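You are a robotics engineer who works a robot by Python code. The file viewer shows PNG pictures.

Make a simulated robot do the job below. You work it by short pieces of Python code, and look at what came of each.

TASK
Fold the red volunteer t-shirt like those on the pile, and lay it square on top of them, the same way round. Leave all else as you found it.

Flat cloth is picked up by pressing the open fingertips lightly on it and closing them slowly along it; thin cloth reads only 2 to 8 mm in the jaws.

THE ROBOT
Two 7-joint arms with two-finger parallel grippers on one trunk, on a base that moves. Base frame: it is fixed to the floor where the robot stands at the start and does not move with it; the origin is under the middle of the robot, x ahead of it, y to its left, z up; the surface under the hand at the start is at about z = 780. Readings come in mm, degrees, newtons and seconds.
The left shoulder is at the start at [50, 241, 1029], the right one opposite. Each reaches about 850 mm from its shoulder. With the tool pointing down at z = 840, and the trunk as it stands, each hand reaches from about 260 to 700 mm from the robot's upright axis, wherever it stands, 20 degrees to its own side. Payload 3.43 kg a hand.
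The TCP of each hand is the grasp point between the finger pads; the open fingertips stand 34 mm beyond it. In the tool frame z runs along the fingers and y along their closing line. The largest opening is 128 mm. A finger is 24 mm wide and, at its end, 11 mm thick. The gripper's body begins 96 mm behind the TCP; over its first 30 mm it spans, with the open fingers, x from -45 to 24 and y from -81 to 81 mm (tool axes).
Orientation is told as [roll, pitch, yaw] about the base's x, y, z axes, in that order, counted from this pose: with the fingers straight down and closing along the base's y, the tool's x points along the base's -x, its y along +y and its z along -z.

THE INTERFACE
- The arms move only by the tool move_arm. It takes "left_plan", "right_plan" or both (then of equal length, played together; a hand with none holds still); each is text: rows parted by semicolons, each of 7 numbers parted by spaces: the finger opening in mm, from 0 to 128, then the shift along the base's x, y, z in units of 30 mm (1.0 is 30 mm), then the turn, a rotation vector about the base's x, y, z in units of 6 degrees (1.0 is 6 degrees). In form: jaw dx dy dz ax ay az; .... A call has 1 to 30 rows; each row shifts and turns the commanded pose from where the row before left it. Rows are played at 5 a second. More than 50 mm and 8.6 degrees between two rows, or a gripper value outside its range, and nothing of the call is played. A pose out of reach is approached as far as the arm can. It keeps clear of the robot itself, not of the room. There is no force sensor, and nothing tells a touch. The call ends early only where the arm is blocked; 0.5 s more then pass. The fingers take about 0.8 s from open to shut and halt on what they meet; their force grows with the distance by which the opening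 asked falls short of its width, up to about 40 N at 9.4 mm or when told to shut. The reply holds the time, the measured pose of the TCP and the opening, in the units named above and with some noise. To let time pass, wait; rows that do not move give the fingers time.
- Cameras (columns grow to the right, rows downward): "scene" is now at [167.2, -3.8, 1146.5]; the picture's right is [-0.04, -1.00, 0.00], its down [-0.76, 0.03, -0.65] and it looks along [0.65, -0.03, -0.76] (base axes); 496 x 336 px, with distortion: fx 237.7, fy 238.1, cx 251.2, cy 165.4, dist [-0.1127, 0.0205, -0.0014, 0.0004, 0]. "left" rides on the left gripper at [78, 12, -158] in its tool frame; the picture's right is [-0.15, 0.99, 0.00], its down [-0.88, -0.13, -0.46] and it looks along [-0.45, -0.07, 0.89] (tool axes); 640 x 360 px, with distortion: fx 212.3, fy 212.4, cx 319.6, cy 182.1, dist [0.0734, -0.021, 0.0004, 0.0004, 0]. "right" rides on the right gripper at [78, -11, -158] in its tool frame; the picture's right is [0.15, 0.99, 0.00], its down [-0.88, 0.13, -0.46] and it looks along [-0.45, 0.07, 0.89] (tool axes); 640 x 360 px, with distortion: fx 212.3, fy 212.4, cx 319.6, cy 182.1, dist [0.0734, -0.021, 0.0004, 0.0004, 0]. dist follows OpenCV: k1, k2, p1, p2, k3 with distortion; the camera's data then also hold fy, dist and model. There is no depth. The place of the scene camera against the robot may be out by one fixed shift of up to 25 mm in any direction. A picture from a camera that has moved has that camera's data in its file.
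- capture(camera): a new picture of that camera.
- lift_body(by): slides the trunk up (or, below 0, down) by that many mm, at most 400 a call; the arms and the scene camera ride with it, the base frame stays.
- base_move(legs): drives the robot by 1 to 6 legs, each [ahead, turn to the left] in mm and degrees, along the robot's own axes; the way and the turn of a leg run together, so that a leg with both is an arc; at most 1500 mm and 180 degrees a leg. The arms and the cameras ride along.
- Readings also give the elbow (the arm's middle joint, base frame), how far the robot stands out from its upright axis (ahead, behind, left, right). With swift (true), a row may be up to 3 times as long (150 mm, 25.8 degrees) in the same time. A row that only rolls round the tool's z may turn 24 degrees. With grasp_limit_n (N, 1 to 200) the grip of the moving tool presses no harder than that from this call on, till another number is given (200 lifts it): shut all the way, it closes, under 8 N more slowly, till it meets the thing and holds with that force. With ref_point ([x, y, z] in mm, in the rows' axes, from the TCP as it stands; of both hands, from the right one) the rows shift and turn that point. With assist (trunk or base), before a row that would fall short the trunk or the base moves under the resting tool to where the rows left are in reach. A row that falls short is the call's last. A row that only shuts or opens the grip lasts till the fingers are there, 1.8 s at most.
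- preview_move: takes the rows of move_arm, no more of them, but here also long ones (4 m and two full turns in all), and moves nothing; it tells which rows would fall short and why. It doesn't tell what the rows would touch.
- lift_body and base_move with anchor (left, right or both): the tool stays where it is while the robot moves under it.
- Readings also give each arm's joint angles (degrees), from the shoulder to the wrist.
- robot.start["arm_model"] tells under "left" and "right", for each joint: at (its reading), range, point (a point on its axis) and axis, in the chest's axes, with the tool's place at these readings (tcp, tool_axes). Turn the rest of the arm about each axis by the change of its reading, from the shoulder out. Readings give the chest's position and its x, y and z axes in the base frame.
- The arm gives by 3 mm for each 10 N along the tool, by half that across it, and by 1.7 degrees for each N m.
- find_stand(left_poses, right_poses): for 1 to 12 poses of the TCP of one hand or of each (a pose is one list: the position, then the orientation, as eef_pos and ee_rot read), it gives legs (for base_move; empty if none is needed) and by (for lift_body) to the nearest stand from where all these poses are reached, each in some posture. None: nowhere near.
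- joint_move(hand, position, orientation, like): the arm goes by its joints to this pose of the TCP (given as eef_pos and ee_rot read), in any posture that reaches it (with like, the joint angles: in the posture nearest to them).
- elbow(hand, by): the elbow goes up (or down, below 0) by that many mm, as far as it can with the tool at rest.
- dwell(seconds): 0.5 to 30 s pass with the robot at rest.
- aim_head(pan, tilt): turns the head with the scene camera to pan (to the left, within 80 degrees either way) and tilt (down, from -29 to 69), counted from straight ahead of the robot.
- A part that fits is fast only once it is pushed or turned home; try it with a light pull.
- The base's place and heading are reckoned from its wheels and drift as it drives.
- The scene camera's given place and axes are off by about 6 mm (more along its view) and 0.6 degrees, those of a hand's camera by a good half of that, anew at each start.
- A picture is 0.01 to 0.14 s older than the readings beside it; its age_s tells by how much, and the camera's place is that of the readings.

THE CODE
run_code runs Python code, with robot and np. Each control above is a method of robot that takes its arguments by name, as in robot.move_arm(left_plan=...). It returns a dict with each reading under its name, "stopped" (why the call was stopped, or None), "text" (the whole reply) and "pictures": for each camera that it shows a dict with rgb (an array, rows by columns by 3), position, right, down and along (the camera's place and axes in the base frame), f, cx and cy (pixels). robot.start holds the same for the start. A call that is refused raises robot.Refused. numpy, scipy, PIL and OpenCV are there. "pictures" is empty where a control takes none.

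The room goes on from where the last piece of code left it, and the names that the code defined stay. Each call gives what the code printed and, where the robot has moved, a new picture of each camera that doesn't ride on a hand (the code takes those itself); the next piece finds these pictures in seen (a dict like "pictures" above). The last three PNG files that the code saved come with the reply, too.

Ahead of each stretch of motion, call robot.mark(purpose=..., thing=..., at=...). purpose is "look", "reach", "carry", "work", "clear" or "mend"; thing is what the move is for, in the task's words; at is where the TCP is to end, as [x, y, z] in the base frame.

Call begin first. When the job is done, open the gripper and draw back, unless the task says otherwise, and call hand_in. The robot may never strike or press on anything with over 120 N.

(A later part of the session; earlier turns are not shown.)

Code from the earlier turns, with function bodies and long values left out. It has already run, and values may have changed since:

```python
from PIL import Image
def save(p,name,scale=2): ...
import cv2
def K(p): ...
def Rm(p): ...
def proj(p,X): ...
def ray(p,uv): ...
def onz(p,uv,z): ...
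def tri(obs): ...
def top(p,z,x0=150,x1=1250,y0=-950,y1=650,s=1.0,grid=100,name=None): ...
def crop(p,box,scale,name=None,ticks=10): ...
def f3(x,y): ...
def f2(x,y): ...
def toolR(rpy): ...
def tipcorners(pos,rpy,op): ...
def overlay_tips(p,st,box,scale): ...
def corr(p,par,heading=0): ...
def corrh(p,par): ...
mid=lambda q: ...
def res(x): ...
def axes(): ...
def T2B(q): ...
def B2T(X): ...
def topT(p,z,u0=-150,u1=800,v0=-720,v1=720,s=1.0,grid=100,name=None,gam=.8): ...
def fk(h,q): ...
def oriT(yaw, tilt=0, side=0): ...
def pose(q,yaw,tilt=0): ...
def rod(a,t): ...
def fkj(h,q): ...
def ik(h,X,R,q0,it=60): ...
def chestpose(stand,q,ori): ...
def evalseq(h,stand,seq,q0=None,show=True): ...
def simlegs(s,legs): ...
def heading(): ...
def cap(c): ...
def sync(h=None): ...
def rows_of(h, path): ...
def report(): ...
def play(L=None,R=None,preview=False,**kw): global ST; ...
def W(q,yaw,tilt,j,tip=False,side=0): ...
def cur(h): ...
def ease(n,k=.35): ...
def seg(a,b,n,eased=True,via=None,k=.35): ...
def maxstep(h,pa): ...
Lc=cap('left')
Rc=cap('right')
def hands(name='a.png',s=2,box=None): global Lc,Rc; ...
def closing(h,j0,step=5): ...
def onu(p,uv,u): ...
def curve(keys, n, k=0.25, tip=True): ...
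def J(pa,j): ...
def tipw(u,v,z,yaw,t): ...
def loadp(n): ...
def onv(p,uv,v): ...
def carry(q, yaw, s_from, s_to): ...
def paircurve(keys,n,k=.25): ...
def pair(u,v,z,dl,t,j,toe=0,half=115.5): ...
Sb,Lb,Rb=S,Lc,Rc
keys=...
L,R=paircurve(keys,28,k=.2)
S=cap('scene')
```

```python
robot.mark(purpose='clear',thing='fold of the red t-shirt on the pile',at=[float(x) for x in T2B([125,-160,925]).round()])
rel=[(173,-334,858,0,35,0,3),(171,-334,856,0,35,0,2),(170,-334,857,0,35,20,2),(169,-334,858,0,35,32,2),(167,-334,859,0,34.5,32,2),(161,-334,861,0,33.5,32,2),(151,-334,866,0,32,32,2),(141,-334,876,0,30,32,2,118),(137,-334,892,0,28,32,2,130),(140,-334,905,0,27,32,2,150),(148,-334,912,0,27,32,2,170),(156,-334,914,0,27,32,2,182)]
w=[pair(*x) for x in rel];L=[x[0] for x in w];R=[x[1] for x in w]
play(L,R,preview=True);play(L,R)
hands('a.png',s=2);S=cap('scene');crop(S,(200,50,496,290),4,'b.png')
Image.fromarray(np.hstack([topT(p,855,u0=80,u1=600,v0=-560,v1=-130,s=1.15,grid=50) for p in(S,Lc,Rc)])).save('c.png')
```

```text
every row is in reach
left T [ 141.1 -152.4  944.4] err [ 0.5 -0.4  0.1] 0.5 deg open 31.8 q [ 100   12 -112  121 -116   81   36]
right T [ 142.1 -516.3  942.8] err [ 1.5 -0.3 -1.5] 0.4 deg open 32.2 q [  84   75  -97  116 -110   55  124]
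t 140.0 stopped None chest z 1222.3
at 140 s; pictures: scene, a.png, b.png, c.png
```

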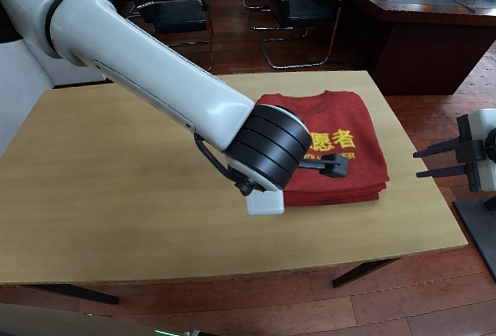

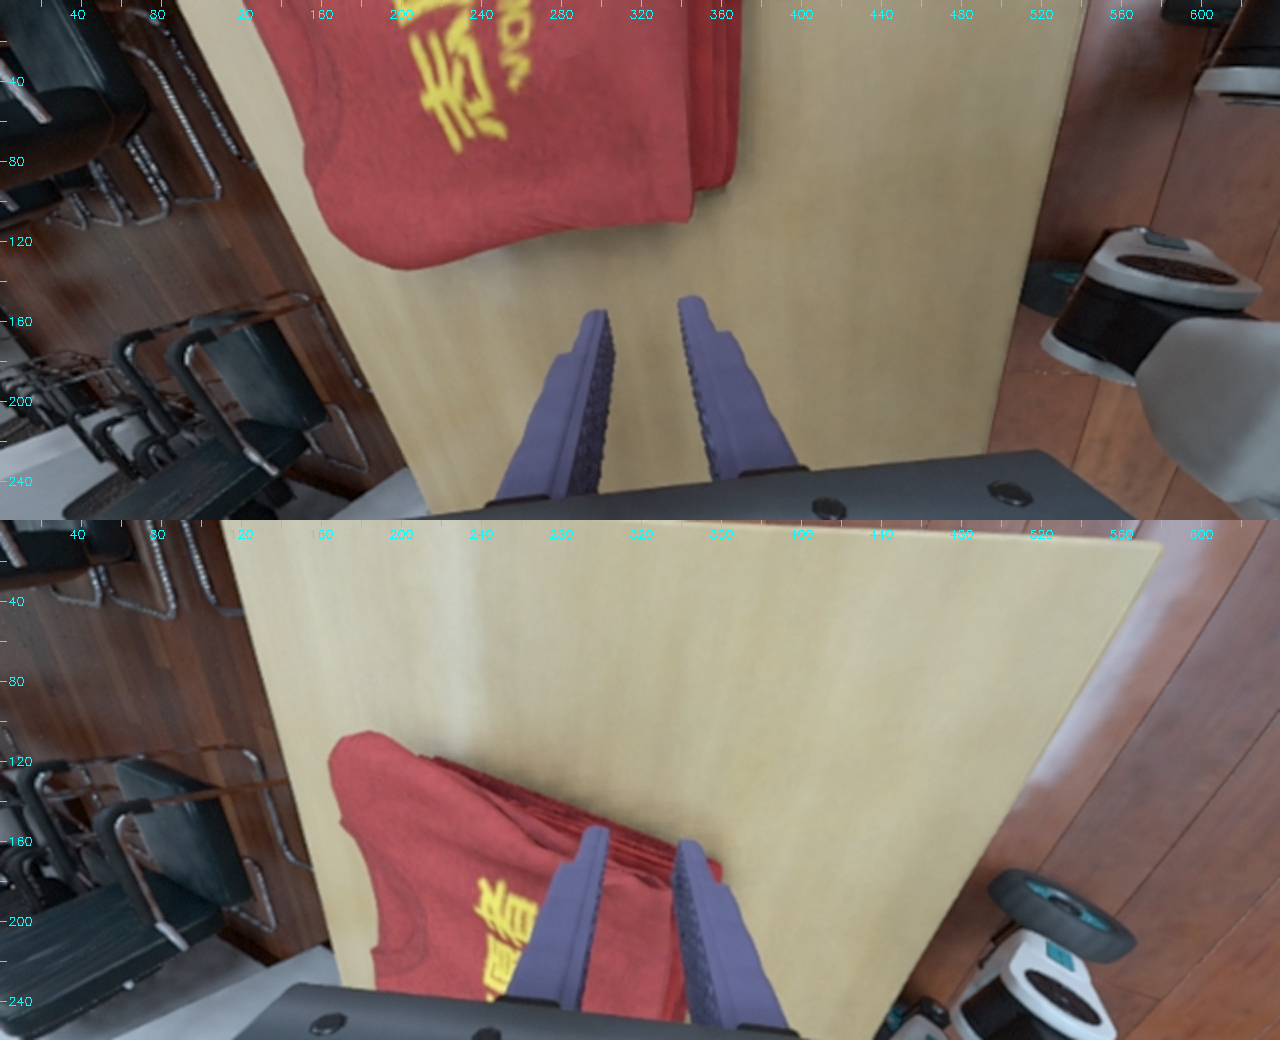

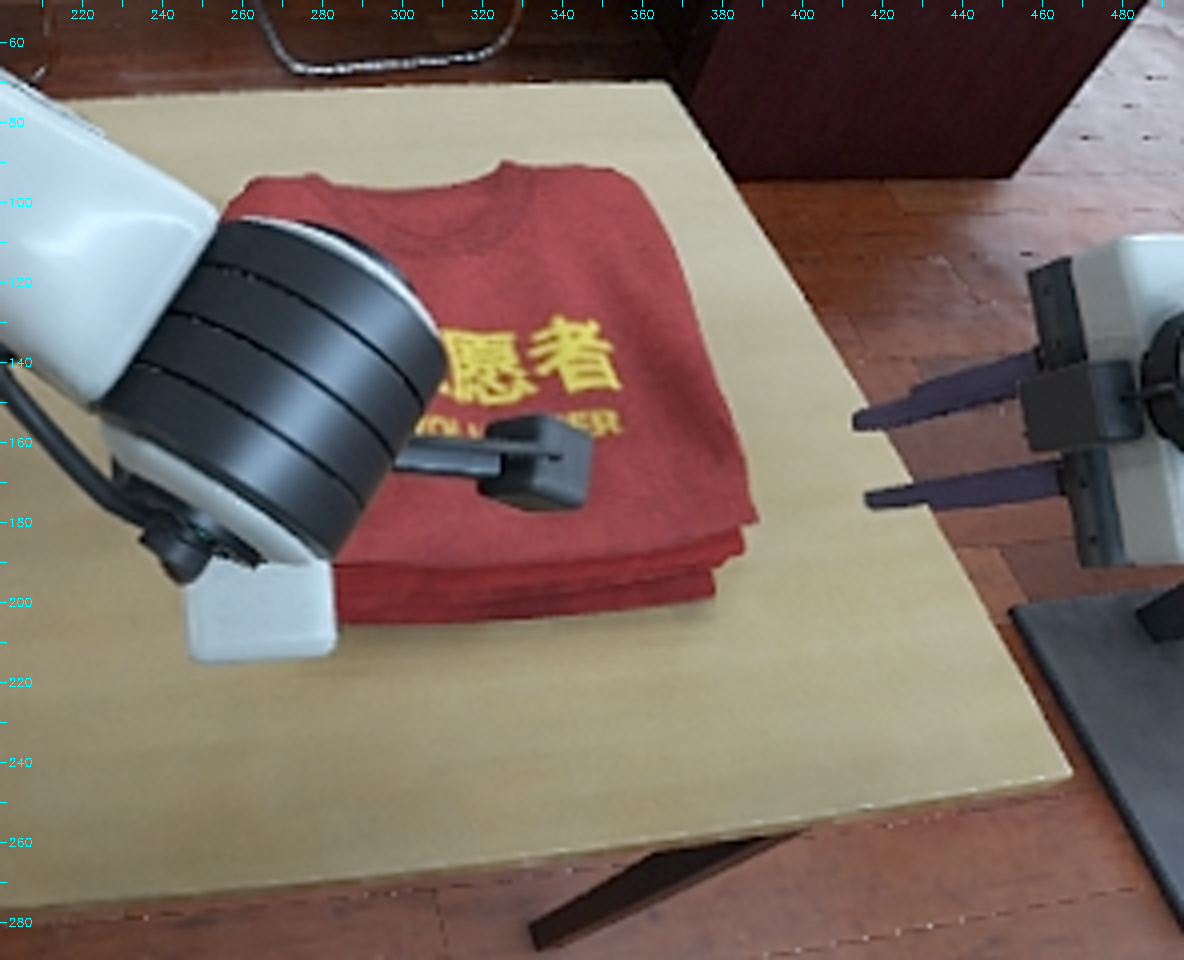

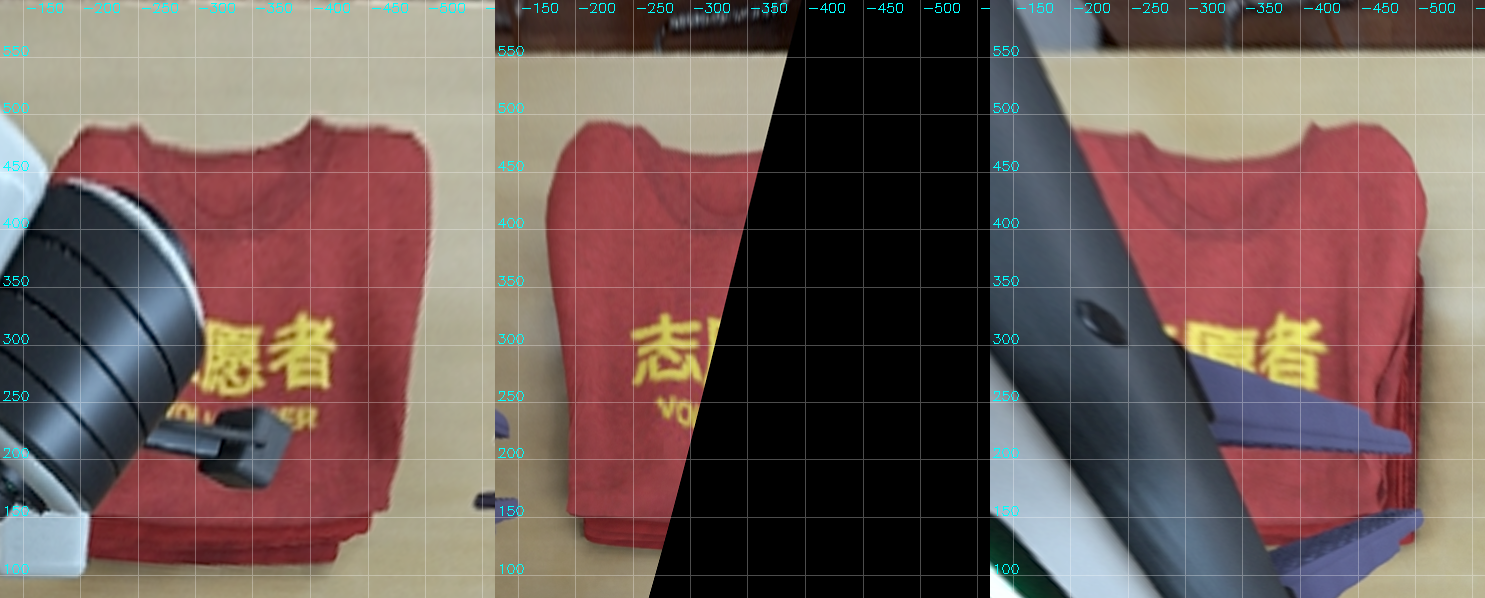

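```python
robot.mark(purpose='work',thing='square the shoulders of the red t-shirt with the pile',at=[float(x) for x in T2B([412,-200,868]).round()])
L,R=paircurve([(156,-334,914,0,27,32,2,182),(290,-335,900,0,35,0,1,194),(400,-336,868,0,41,0,0,196),(435,-336,844,0,42,0,0,196)],14)
L=J(L,0);R=J(R,0)
print(maxstep('left',L));play(L,R,preview=True);play(L,R)
hands('a.png',s=2);S=cap('scene');crop(S,(200,50,496,290),4,'b.png')
```

```text
(np.float64(25.4), np.float64(1.5))
every row is in reach
left T [ 413.4 -138.9  869.8] err [1.2 1.1 0.5] 0.3 deg open 0.1 q [  88   11 -122   71 -131   56   11]
right T [ 413.7 -531.9  867.9] err [ 1.4  0.1 -1.4] 0.3 deg open 0.0 q [ 73  28 -93  43 -97  30  96]
t 143.2 stopped None chest z 1222.4
at 143 s; pictures: scene, a.png, b.png
```

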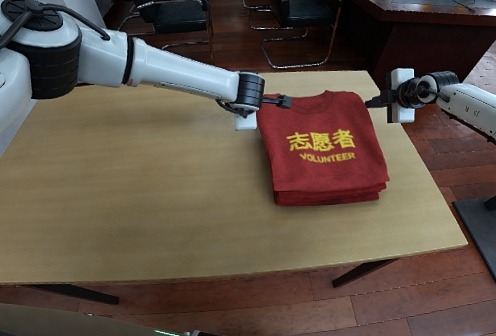

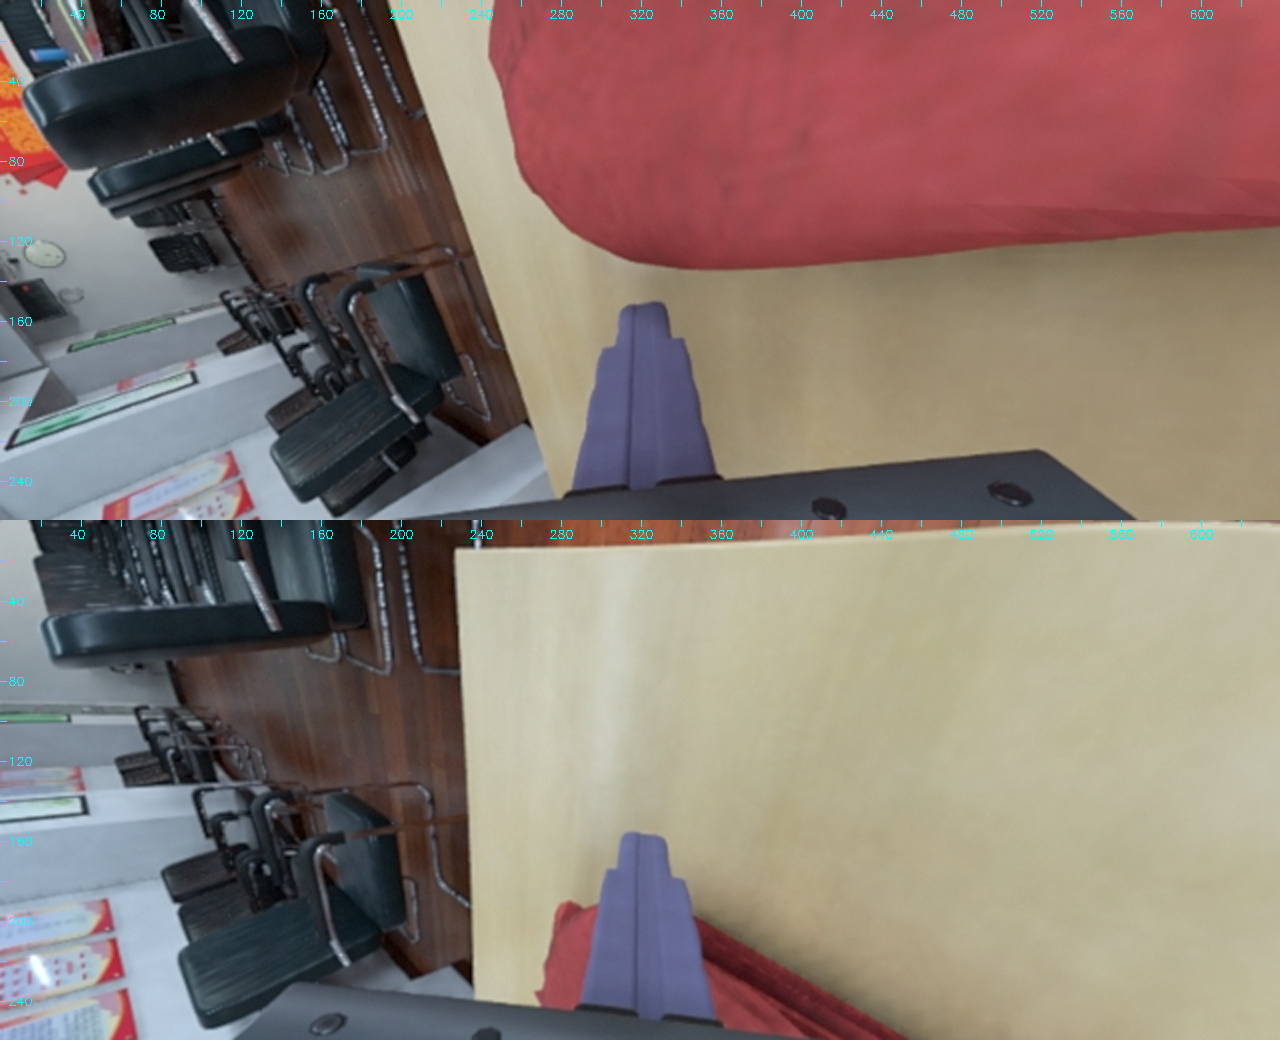

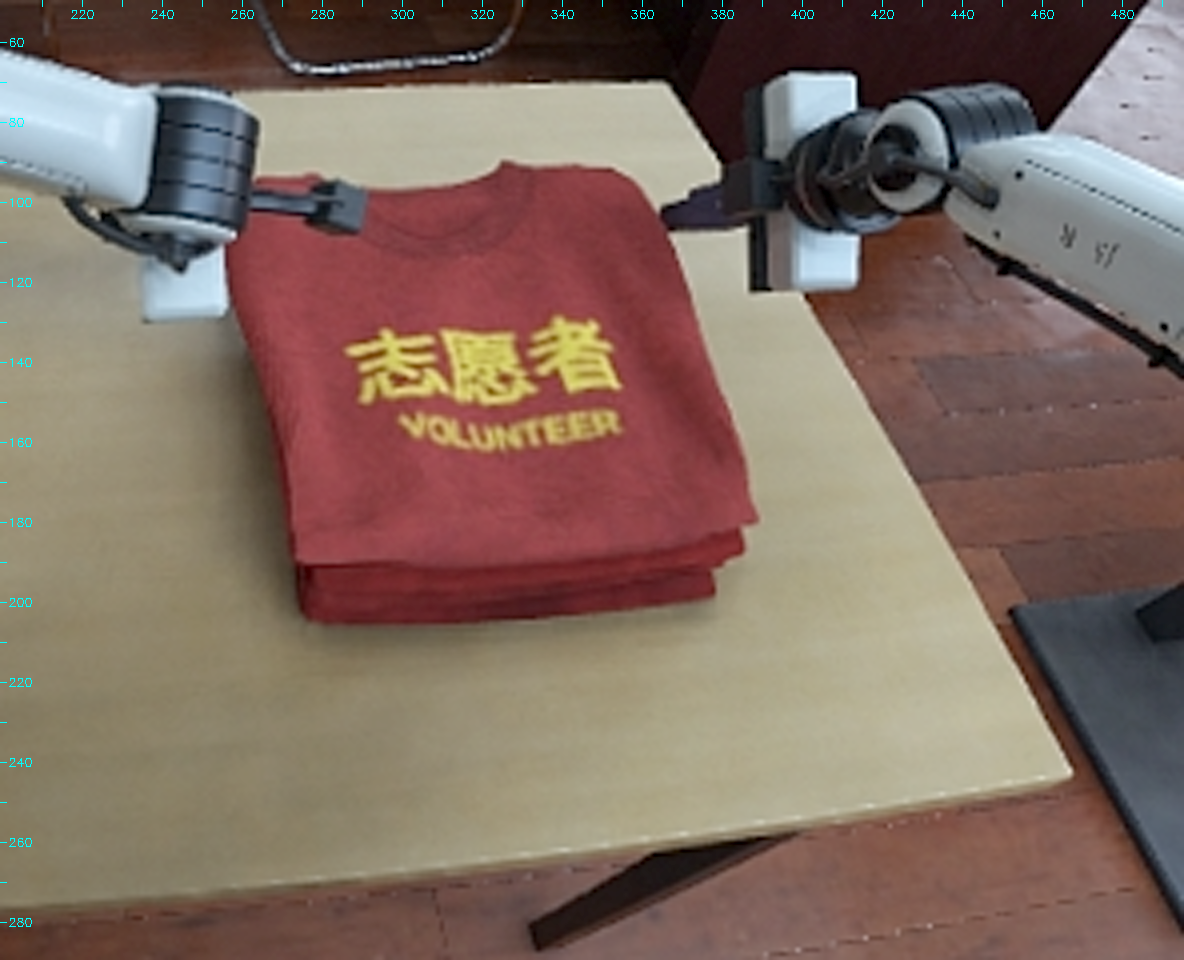

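```python
Spre=S
w=[pair(435,-336+5*s,844+4*min(1,2*s),0,42,0,0,196-68*s) for s in ease(10)]
play([x[0] for x in w],[x[1] for x in w])
hands('a.png',s=2);S=cap('scene');crop(S,(200,50,496,290),4,'b.png')
```

```text
left T [ 412.  -202.3  875.5] err [-0.2  0.7  2.2] 0.3 deg open 0.1 q [  86   -1 -121   58 -126   56    6]
right T [ 412.4 -458.7  873.3] err [0.1 0.3 0. ] 0.5 deg open 0.0 q [  76   26 -100   55 -113   31  122]
t 145.8 stopped None chest z 1222.2
at 146 s; pictures: scene, a.png, b.png
```

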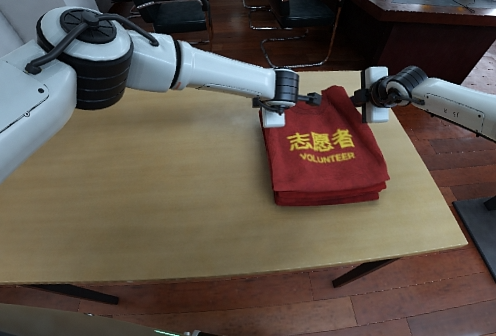

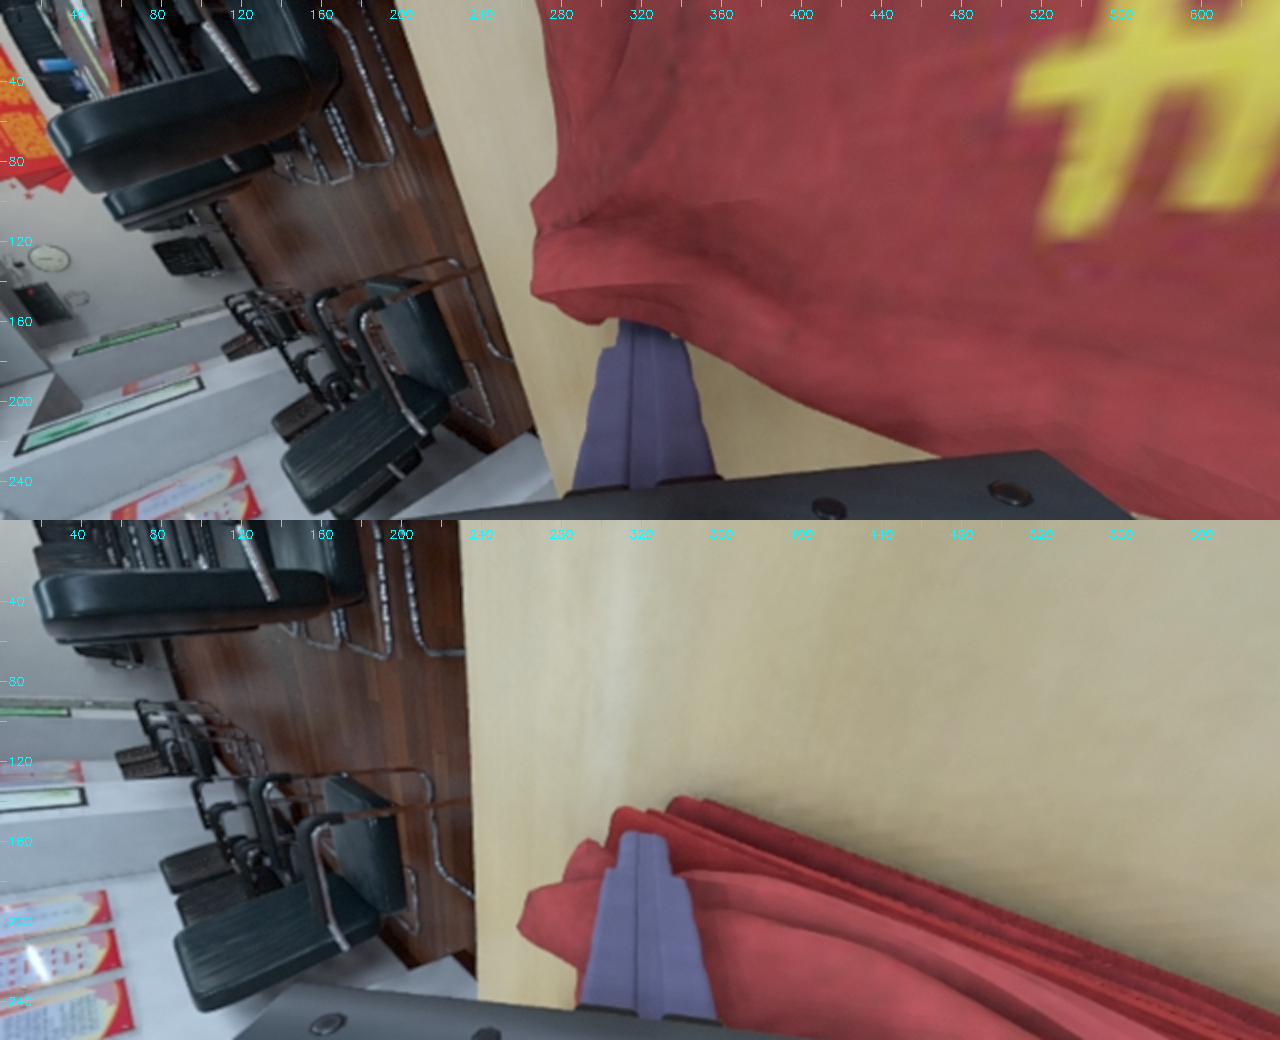

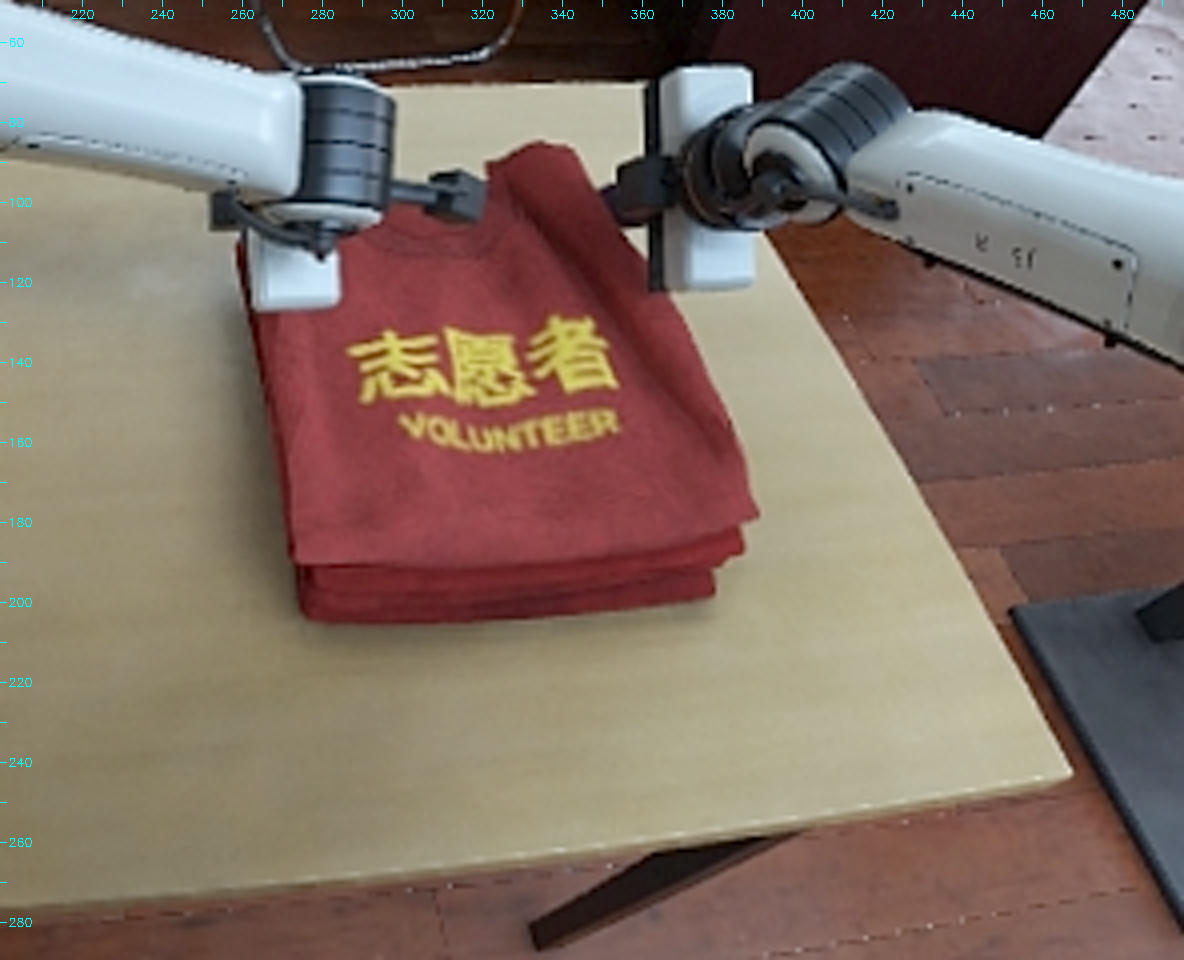

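```python
robot.mark(purpose='clear',thing='shoulders of the red t-shirt',at=[float(x) for x in T2B([400,-125,890]).round()])
w=[pair(435-8*s*s,-331-5*s,848+10*s*s,0,42,0,0,128+78*s) for s in ease(9)]
play([x[0] for x in w],[x[1] for x in w])
hands('a.png',s=2);S=cap('scene');Image.fromarray(np.hstack([crop(p,(235,70,410,220),4) for p in(Spre,S)])).save('b.png')
Image.fromarray(np.hstack([topT(p,858,u0=80,u1=600,v0=-560,v1=-130,s=1.15,grid=50) for p in(S,Lc,Rc)])).save('c.png')
```

```text
left T [ 403.9 -128.6  883.1] err [-0.3  1.4 -0.2] 0.2 deg open 0.1 q [  91   13 -123   77 -131   57   13]
right T [ 405.8 -540.9  882.7] err [ 1.5  1.1 -0.6] 0.3 deg open 0.0 q [ 75  32 -94  48 -97  31  98]
t 148.0 stopped None chest z 1222.2
at 148 s; pictures: scene, a.png, b.png, c.png
```

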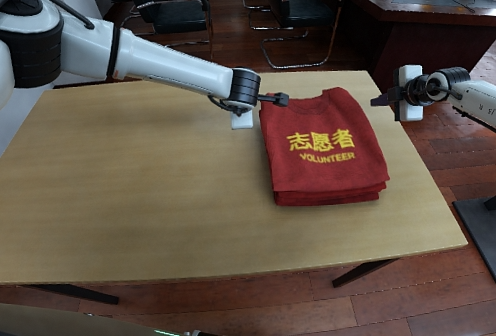

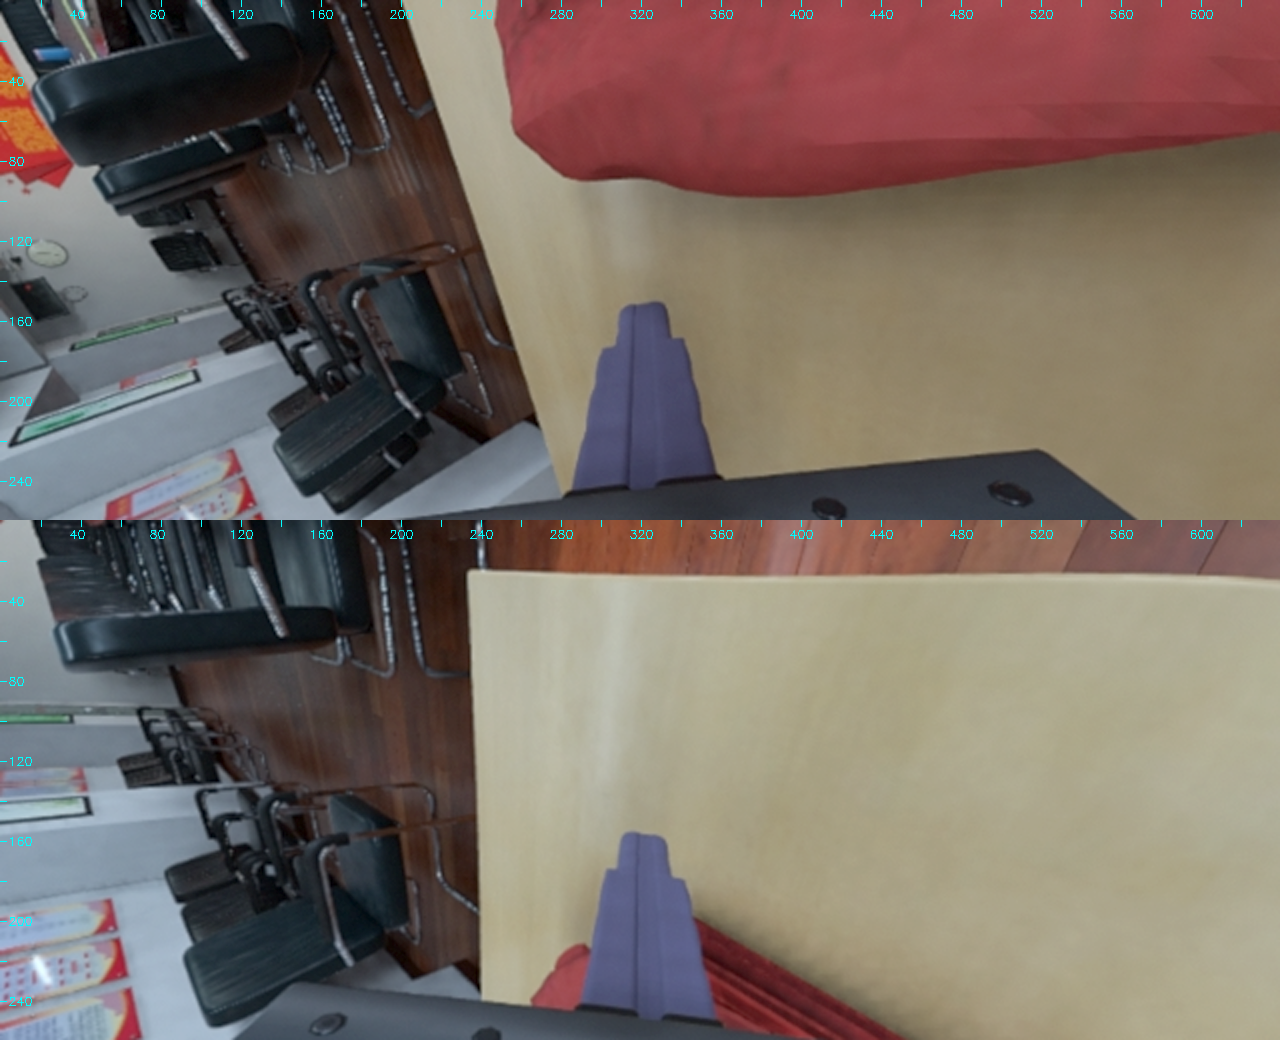

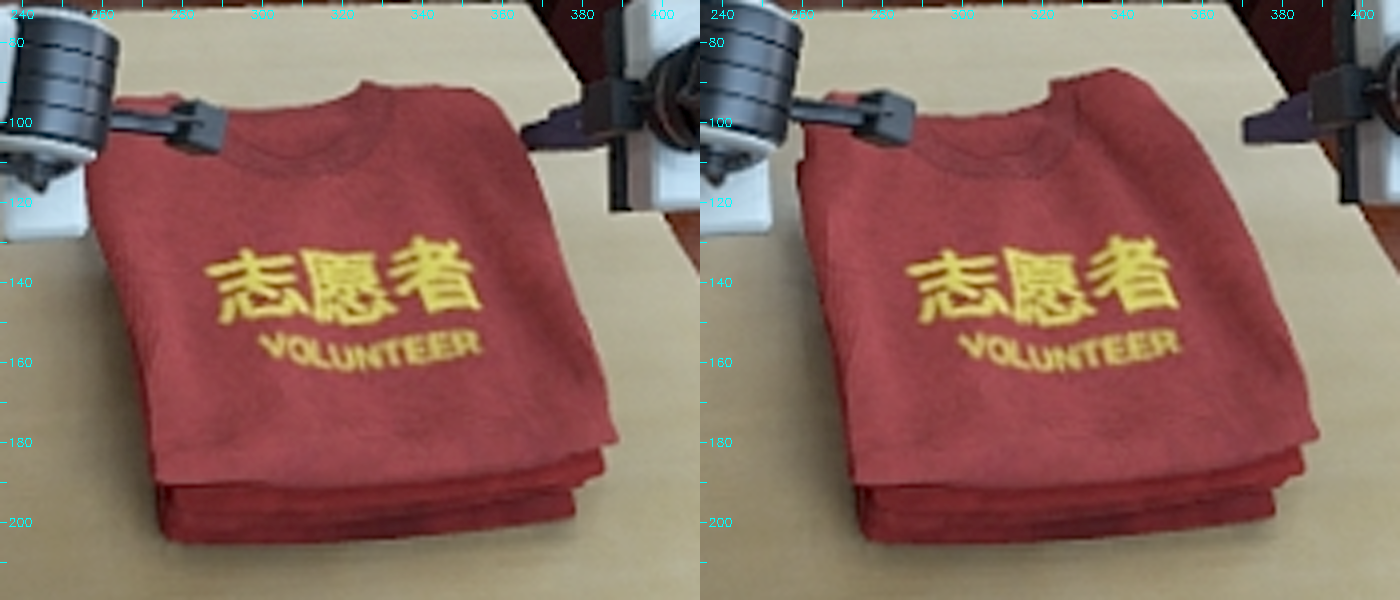

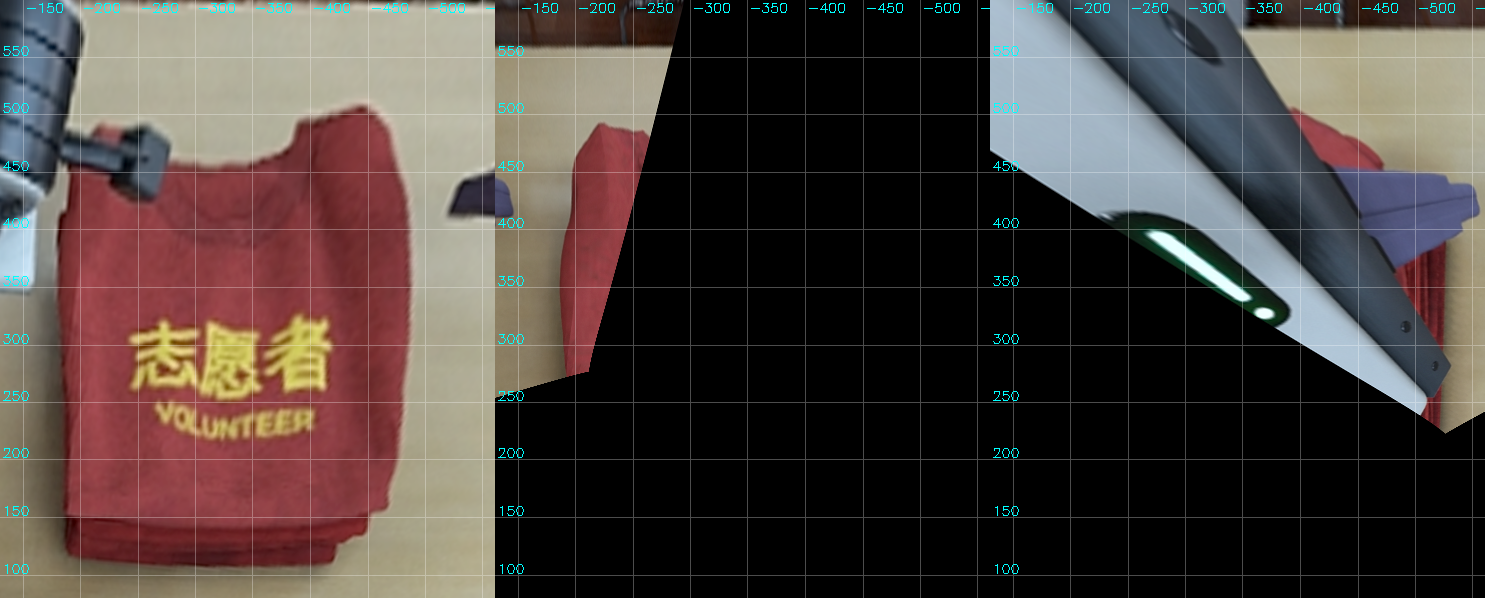

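```python
for uv in[(337,87),(322,90),(345,91),(266,93)]: print(uv,[onu(S,uv,u).round() for u in(460,470,485)])
Image.fromarray(np.hstack([crop(S,(300,70,400,160),7),crop(Rc,(240,180,340,270),7)])).save('a.png')
for a,b in[((345,91),(291,212)),((337,87),(270,228)),((341,89),(280,218))]:
    X,e=tri([(S,a),(Rc,b)]);print(B2T(X).round(),np.round(e,1))
X,e=tri([(S,(266,93)),(Lc,(257,65))]);print('left',B2T(X).round(),np.round(e,1))
```

```text
(337, 87) [array([ 460., -417.,  893.]), array([ 470., -423.,  885.]), array([ 485., -431.,  874.])]
(322, 90) [array([ 460., -374.,  884.]), array([ 470., -378.,  876.]), array([ 485., -385.,  864.])]
(345, 91) [array([ 460., -447.,  877.]), array([ 470., -453.,  870.]), array([ 485., -462.,  858.])]
(266, 93) [array([ 460., -207.,  881.]), array([ 470., -209.,  873.]), array([ 485., -211.,  861.])]
[ 474. -460.  855.] [8.8 8.8]
[ 487. -433.  869.] [2.7 2.7]
[ 483. -448.  860.] [5.5 5.5]
left [ 532. -221.  828.] [3.8 3.8]
at 148 s; pictures: a.png
```

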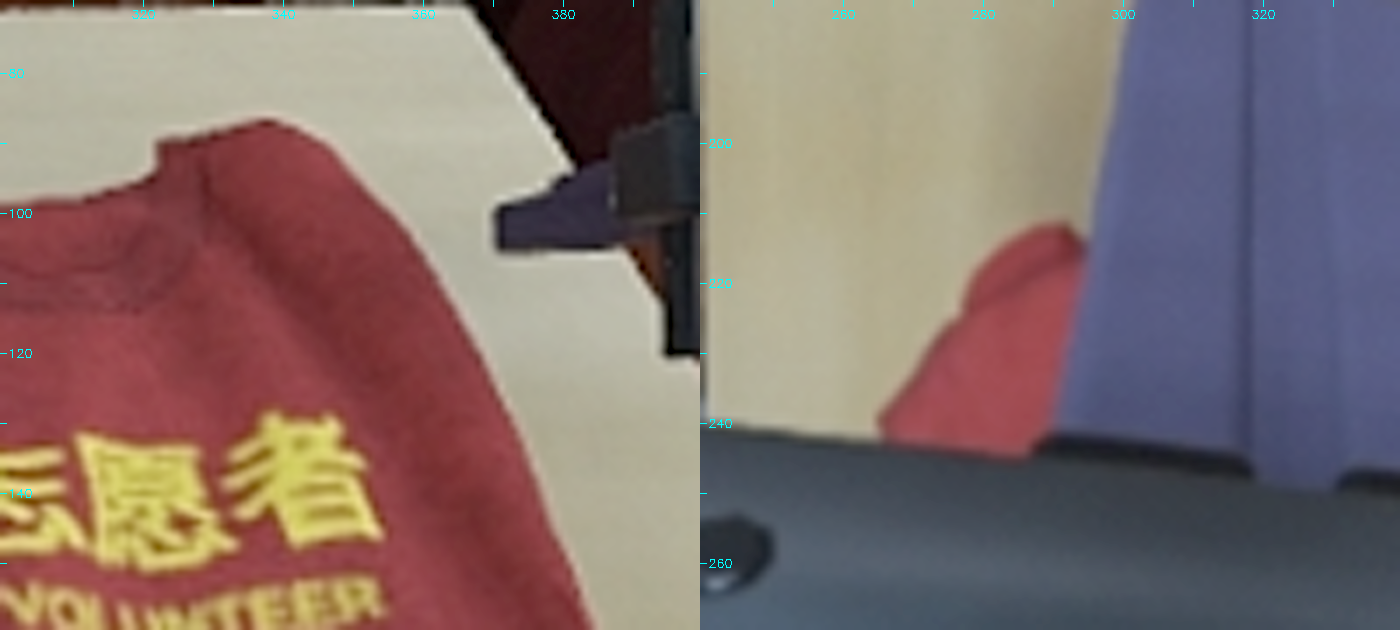

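```python
robot.mark(purpose='work',thing='pat the right shoulder of the red t-shirt flat',at=[float(x) for x in T2B([425,-428,885]).round()])
L=J(seg(cur('left'),W([230,20,975],90,12,100,tip=True),12,via=[370,-80,980]),100)
R=J(seg(cur('right'),W([452,-430,912],90,56,0,tip=True),12,via=[410,-535,945]),0)
print(maxstep('left',L),maxstep('right',R));play(L,R,preview=True);play(L,R)
hands('a.png',s=2);S=cap('scene');crop(S,(235,60,410,220),6,'b.png')
```

```text
(np.float64(33.2), np.float64(3.4)) (np.float64(16.8), np.float64(1.6))
every row is in reach
left T [ 224.9   21.5 1009.3] err [2.  1.5 1. ] 0.2 deg open 99.9 q [ 116   50 -117  119  -91   74   -9]
right T [ 424.7 -429.9  928.6] err [ 0.9  0.1 -2.4] 0.4 deg open 0.0 q [  73   31  -91   69 -146   31  147]
t 150.9 stopped None chest z 1221.7
at 151 s; pictures: scene, a.png, b.png
```

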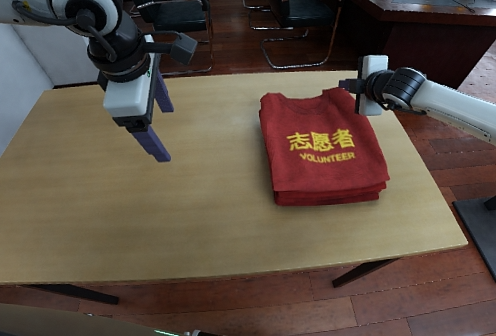

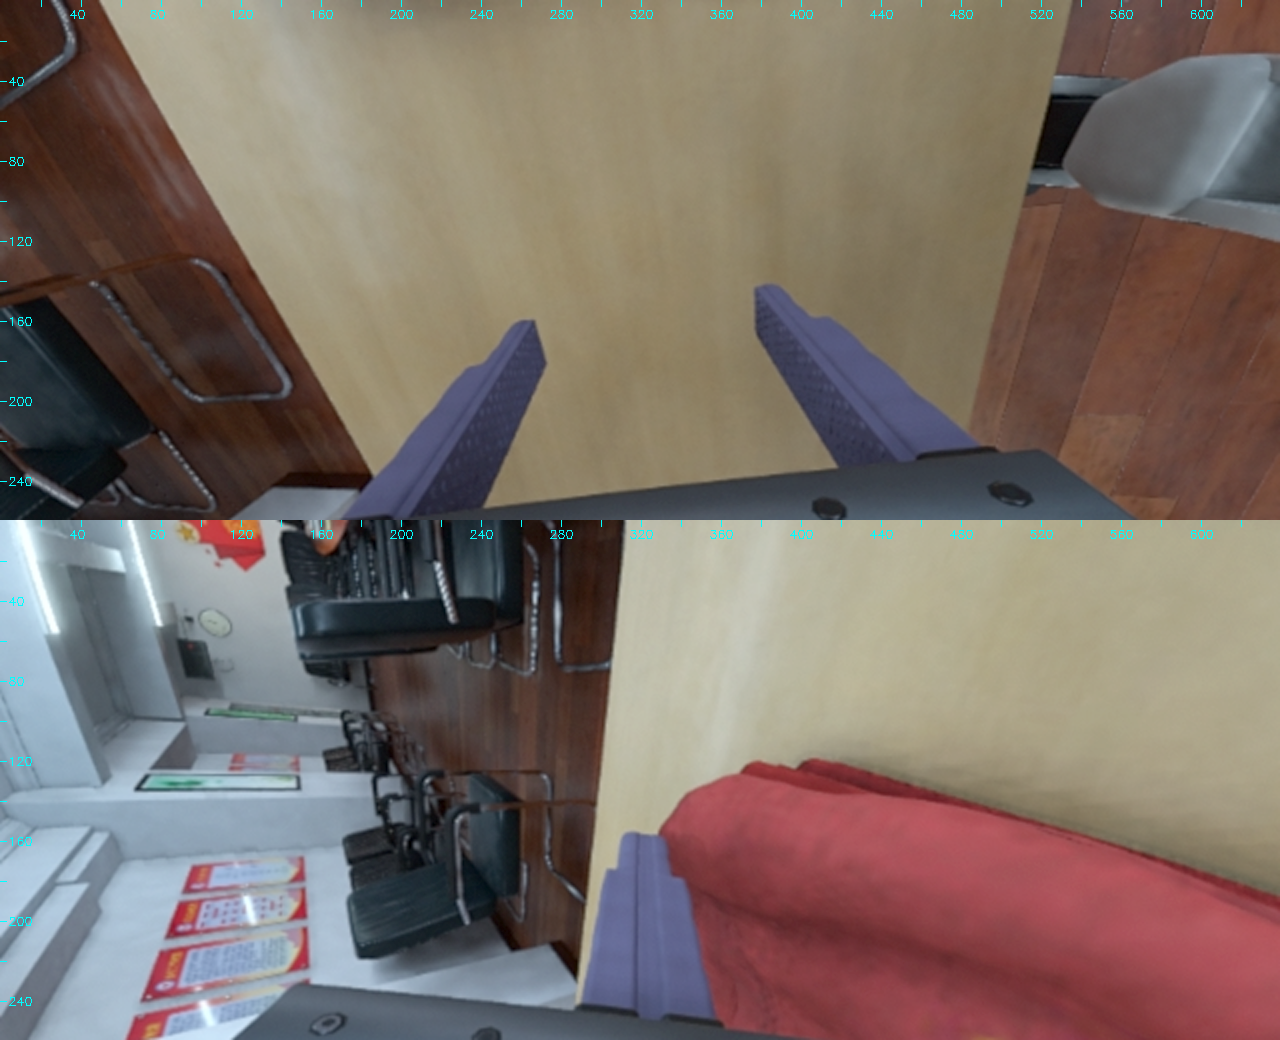

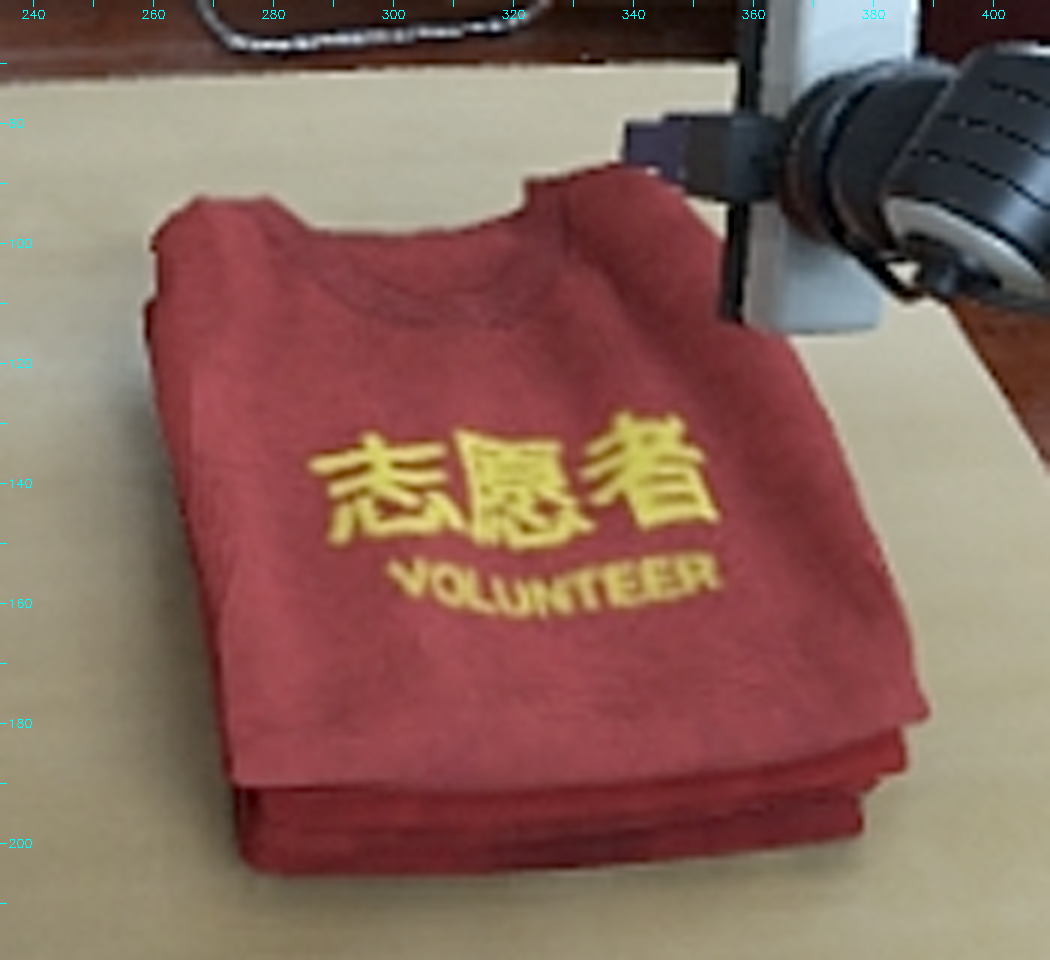

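```python
a=W([448,-427,861],90,51,0,tip=True)
R=seg(cur('right'),a,7);play(None,R)
Rp_=cap('right');Sp_=cap('scene')
robot.mark(purpose='clear',thing='red t-shirt on the pile',at=[float(x) for x in T2B([400,-440,955]).round()])
R=seg(cur('right'),W([425,-440,935],90,46,0,tip=True),7,via=[424,-427,925]);play(None,R)
Rc=cap('right');S2_=S;S=cap('scene')
Image.fromarray(np.vstack([crop(p,(200,60,640,260),3,ticks=20) for p in(Rp_,Rc)])).save('a.png')
Image.fromarray(np.hstack([crop(p,(245,60,410,220),4) for p in(S2_,S)])).save('b.png')
```

```text
left T [ 225.3   21.2 1009.3] err [2.3 1.2 1. ] 0.3 deg open 99.9 q [ 116   49 -117  119  -91   74   -9]
right T [ 422.3 -427.5  882.1] err [ 0.7 -0.5 -0.3] 0.3 deg open 0.0 q [  71   27  -94   62 -140   28  143]
t 152.5 stopped None chest z 1223.9
left T [ 225.2   21.3 1009.5] err [2.3 1.3 1.2] 0.3 deg open 99.9 q [ 116   50 -117  119  -91   74   -9]
right T [ 400.8 -440.   957.3] err [ 0.3  0.  -1.3] 0.3 deg open 0.0 q [  82   34  -96   73 -124   40  134]
t 154.3 stopped None chest z 1223.8
at 154 s; pictures: scene, a.png, b.png
```

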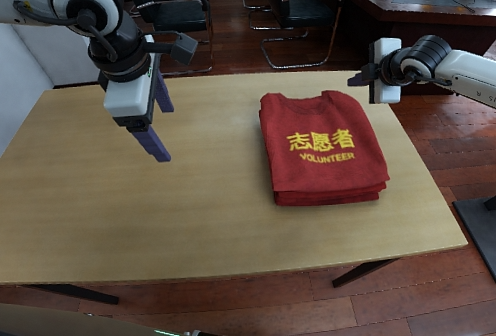

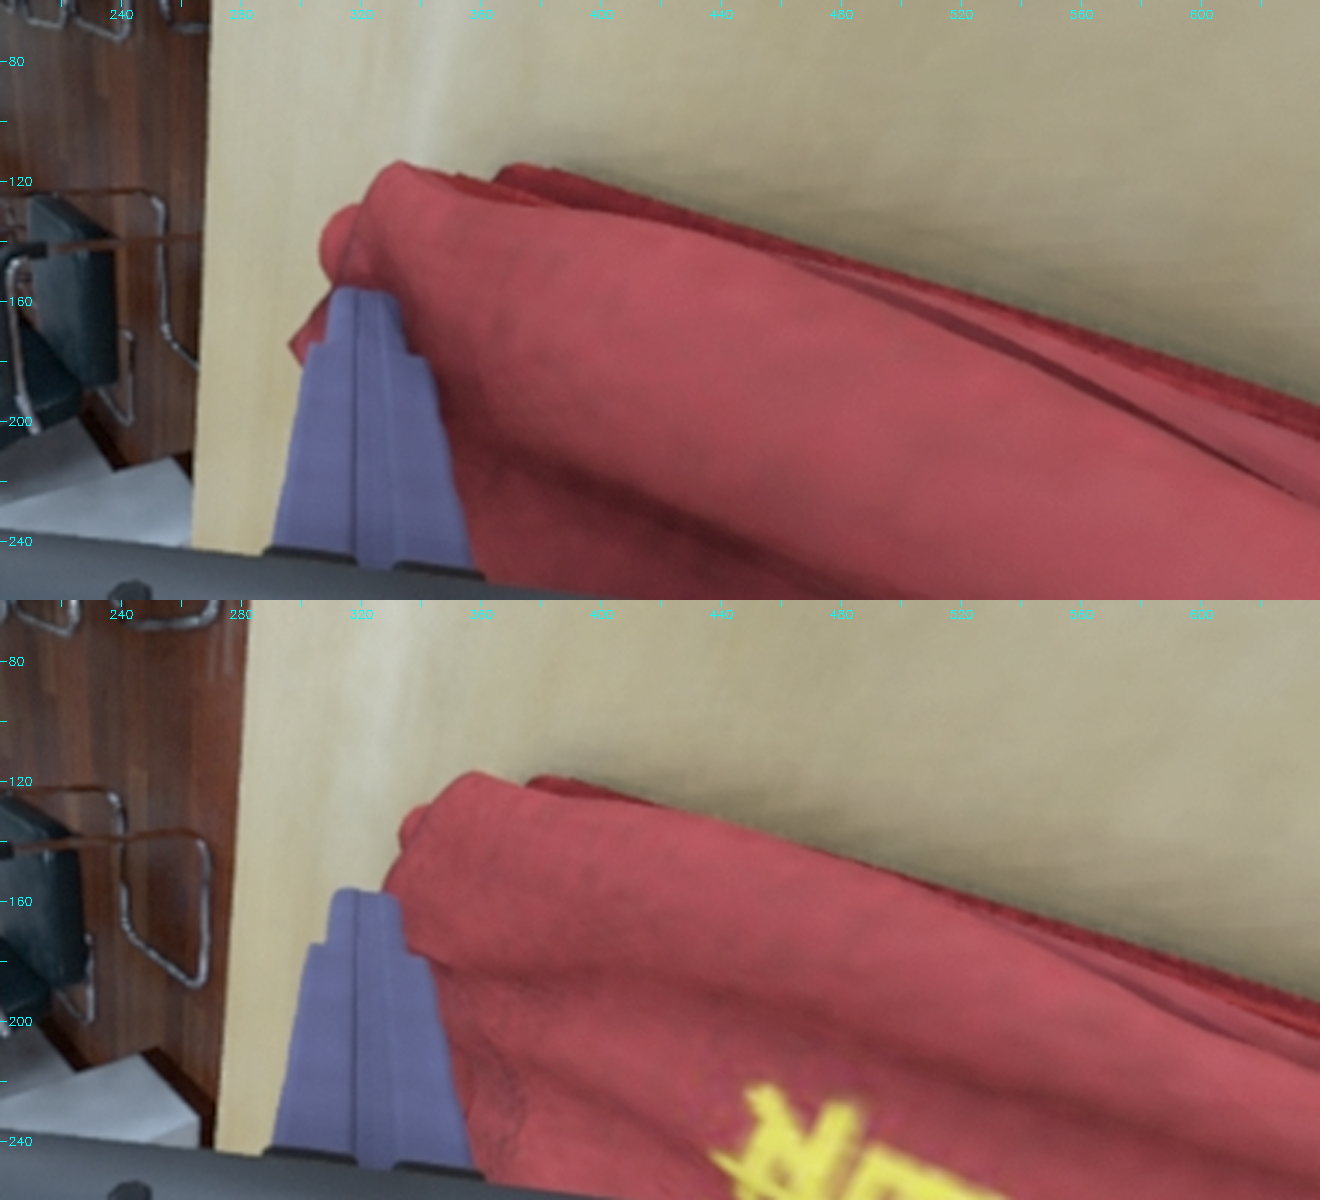

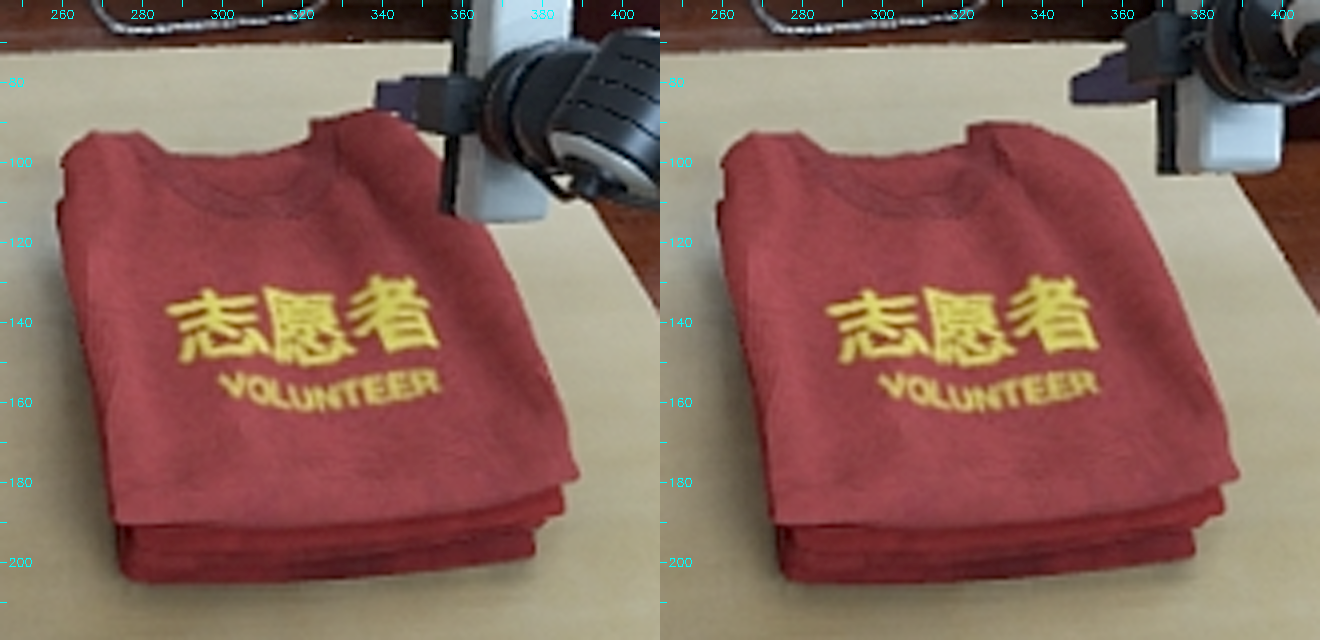

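```python
robot.mark(purpose='clear',thing='red t-shirt on the pile',at=[float(x) for x in T2B([205,-545,1070]).round()])
R=J(seg(cur('right'),W([210,-545,1040],90,10,100,tip=True),12,via=[360,-490,1040]),100)
print(maxstep('right',R));play(None,R,preview=True);play(None,R)
Rc=cap('right');S=cap('scene')
Image.fromarray(np.hstack([crop(S,(245,70,410,220),5),crop(Rc,(130,70,430,280),750/210,ticks=20)[:750]])).save('a.png') if False else None
crop(S,(235,60,420,220),6,'a.png');crop(Rc,(0,0,640,270),2,'b.png',ticks=20)
def outl(p,z):
    im=topT(p,z,u0=80,u1=560,v0=-560,v1=-130,s=1.6,grid=50)
    q=np.array([[143,-200],[143,-470],[468,-470],[502,-408],[502,-261],[468,-200]],float)
    cv2.polylines(im,[np.c_[(-130-q[:,1])*1.6,(560-q[:,0])*1.6].astype(np.int32)],True,(0,255,0),1);return im
Image.fromarray(np.hstack([outl(S,858),outl(Rc,858)])).save('c.png')
```

```text
(np.float64(31.2), np.float64(4.1))
every row is in reach
left T [ 225.4   21.3 1009.4] err [2.5 1.3 1.1] 0.3 deg open 99.9 q [ 116   50 -117  119  -91   74   -9]
right T [ 204.7 -543.8 1071.3] err [ 0.6  1.2 -2.2] 0.2 deg open 99.7 q [102  53 -93  84 -86  88 107]
t 157.2 stopped None chest z 1224.0
at 157 s; pictures: scene, a.png, b.png, c.png
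```

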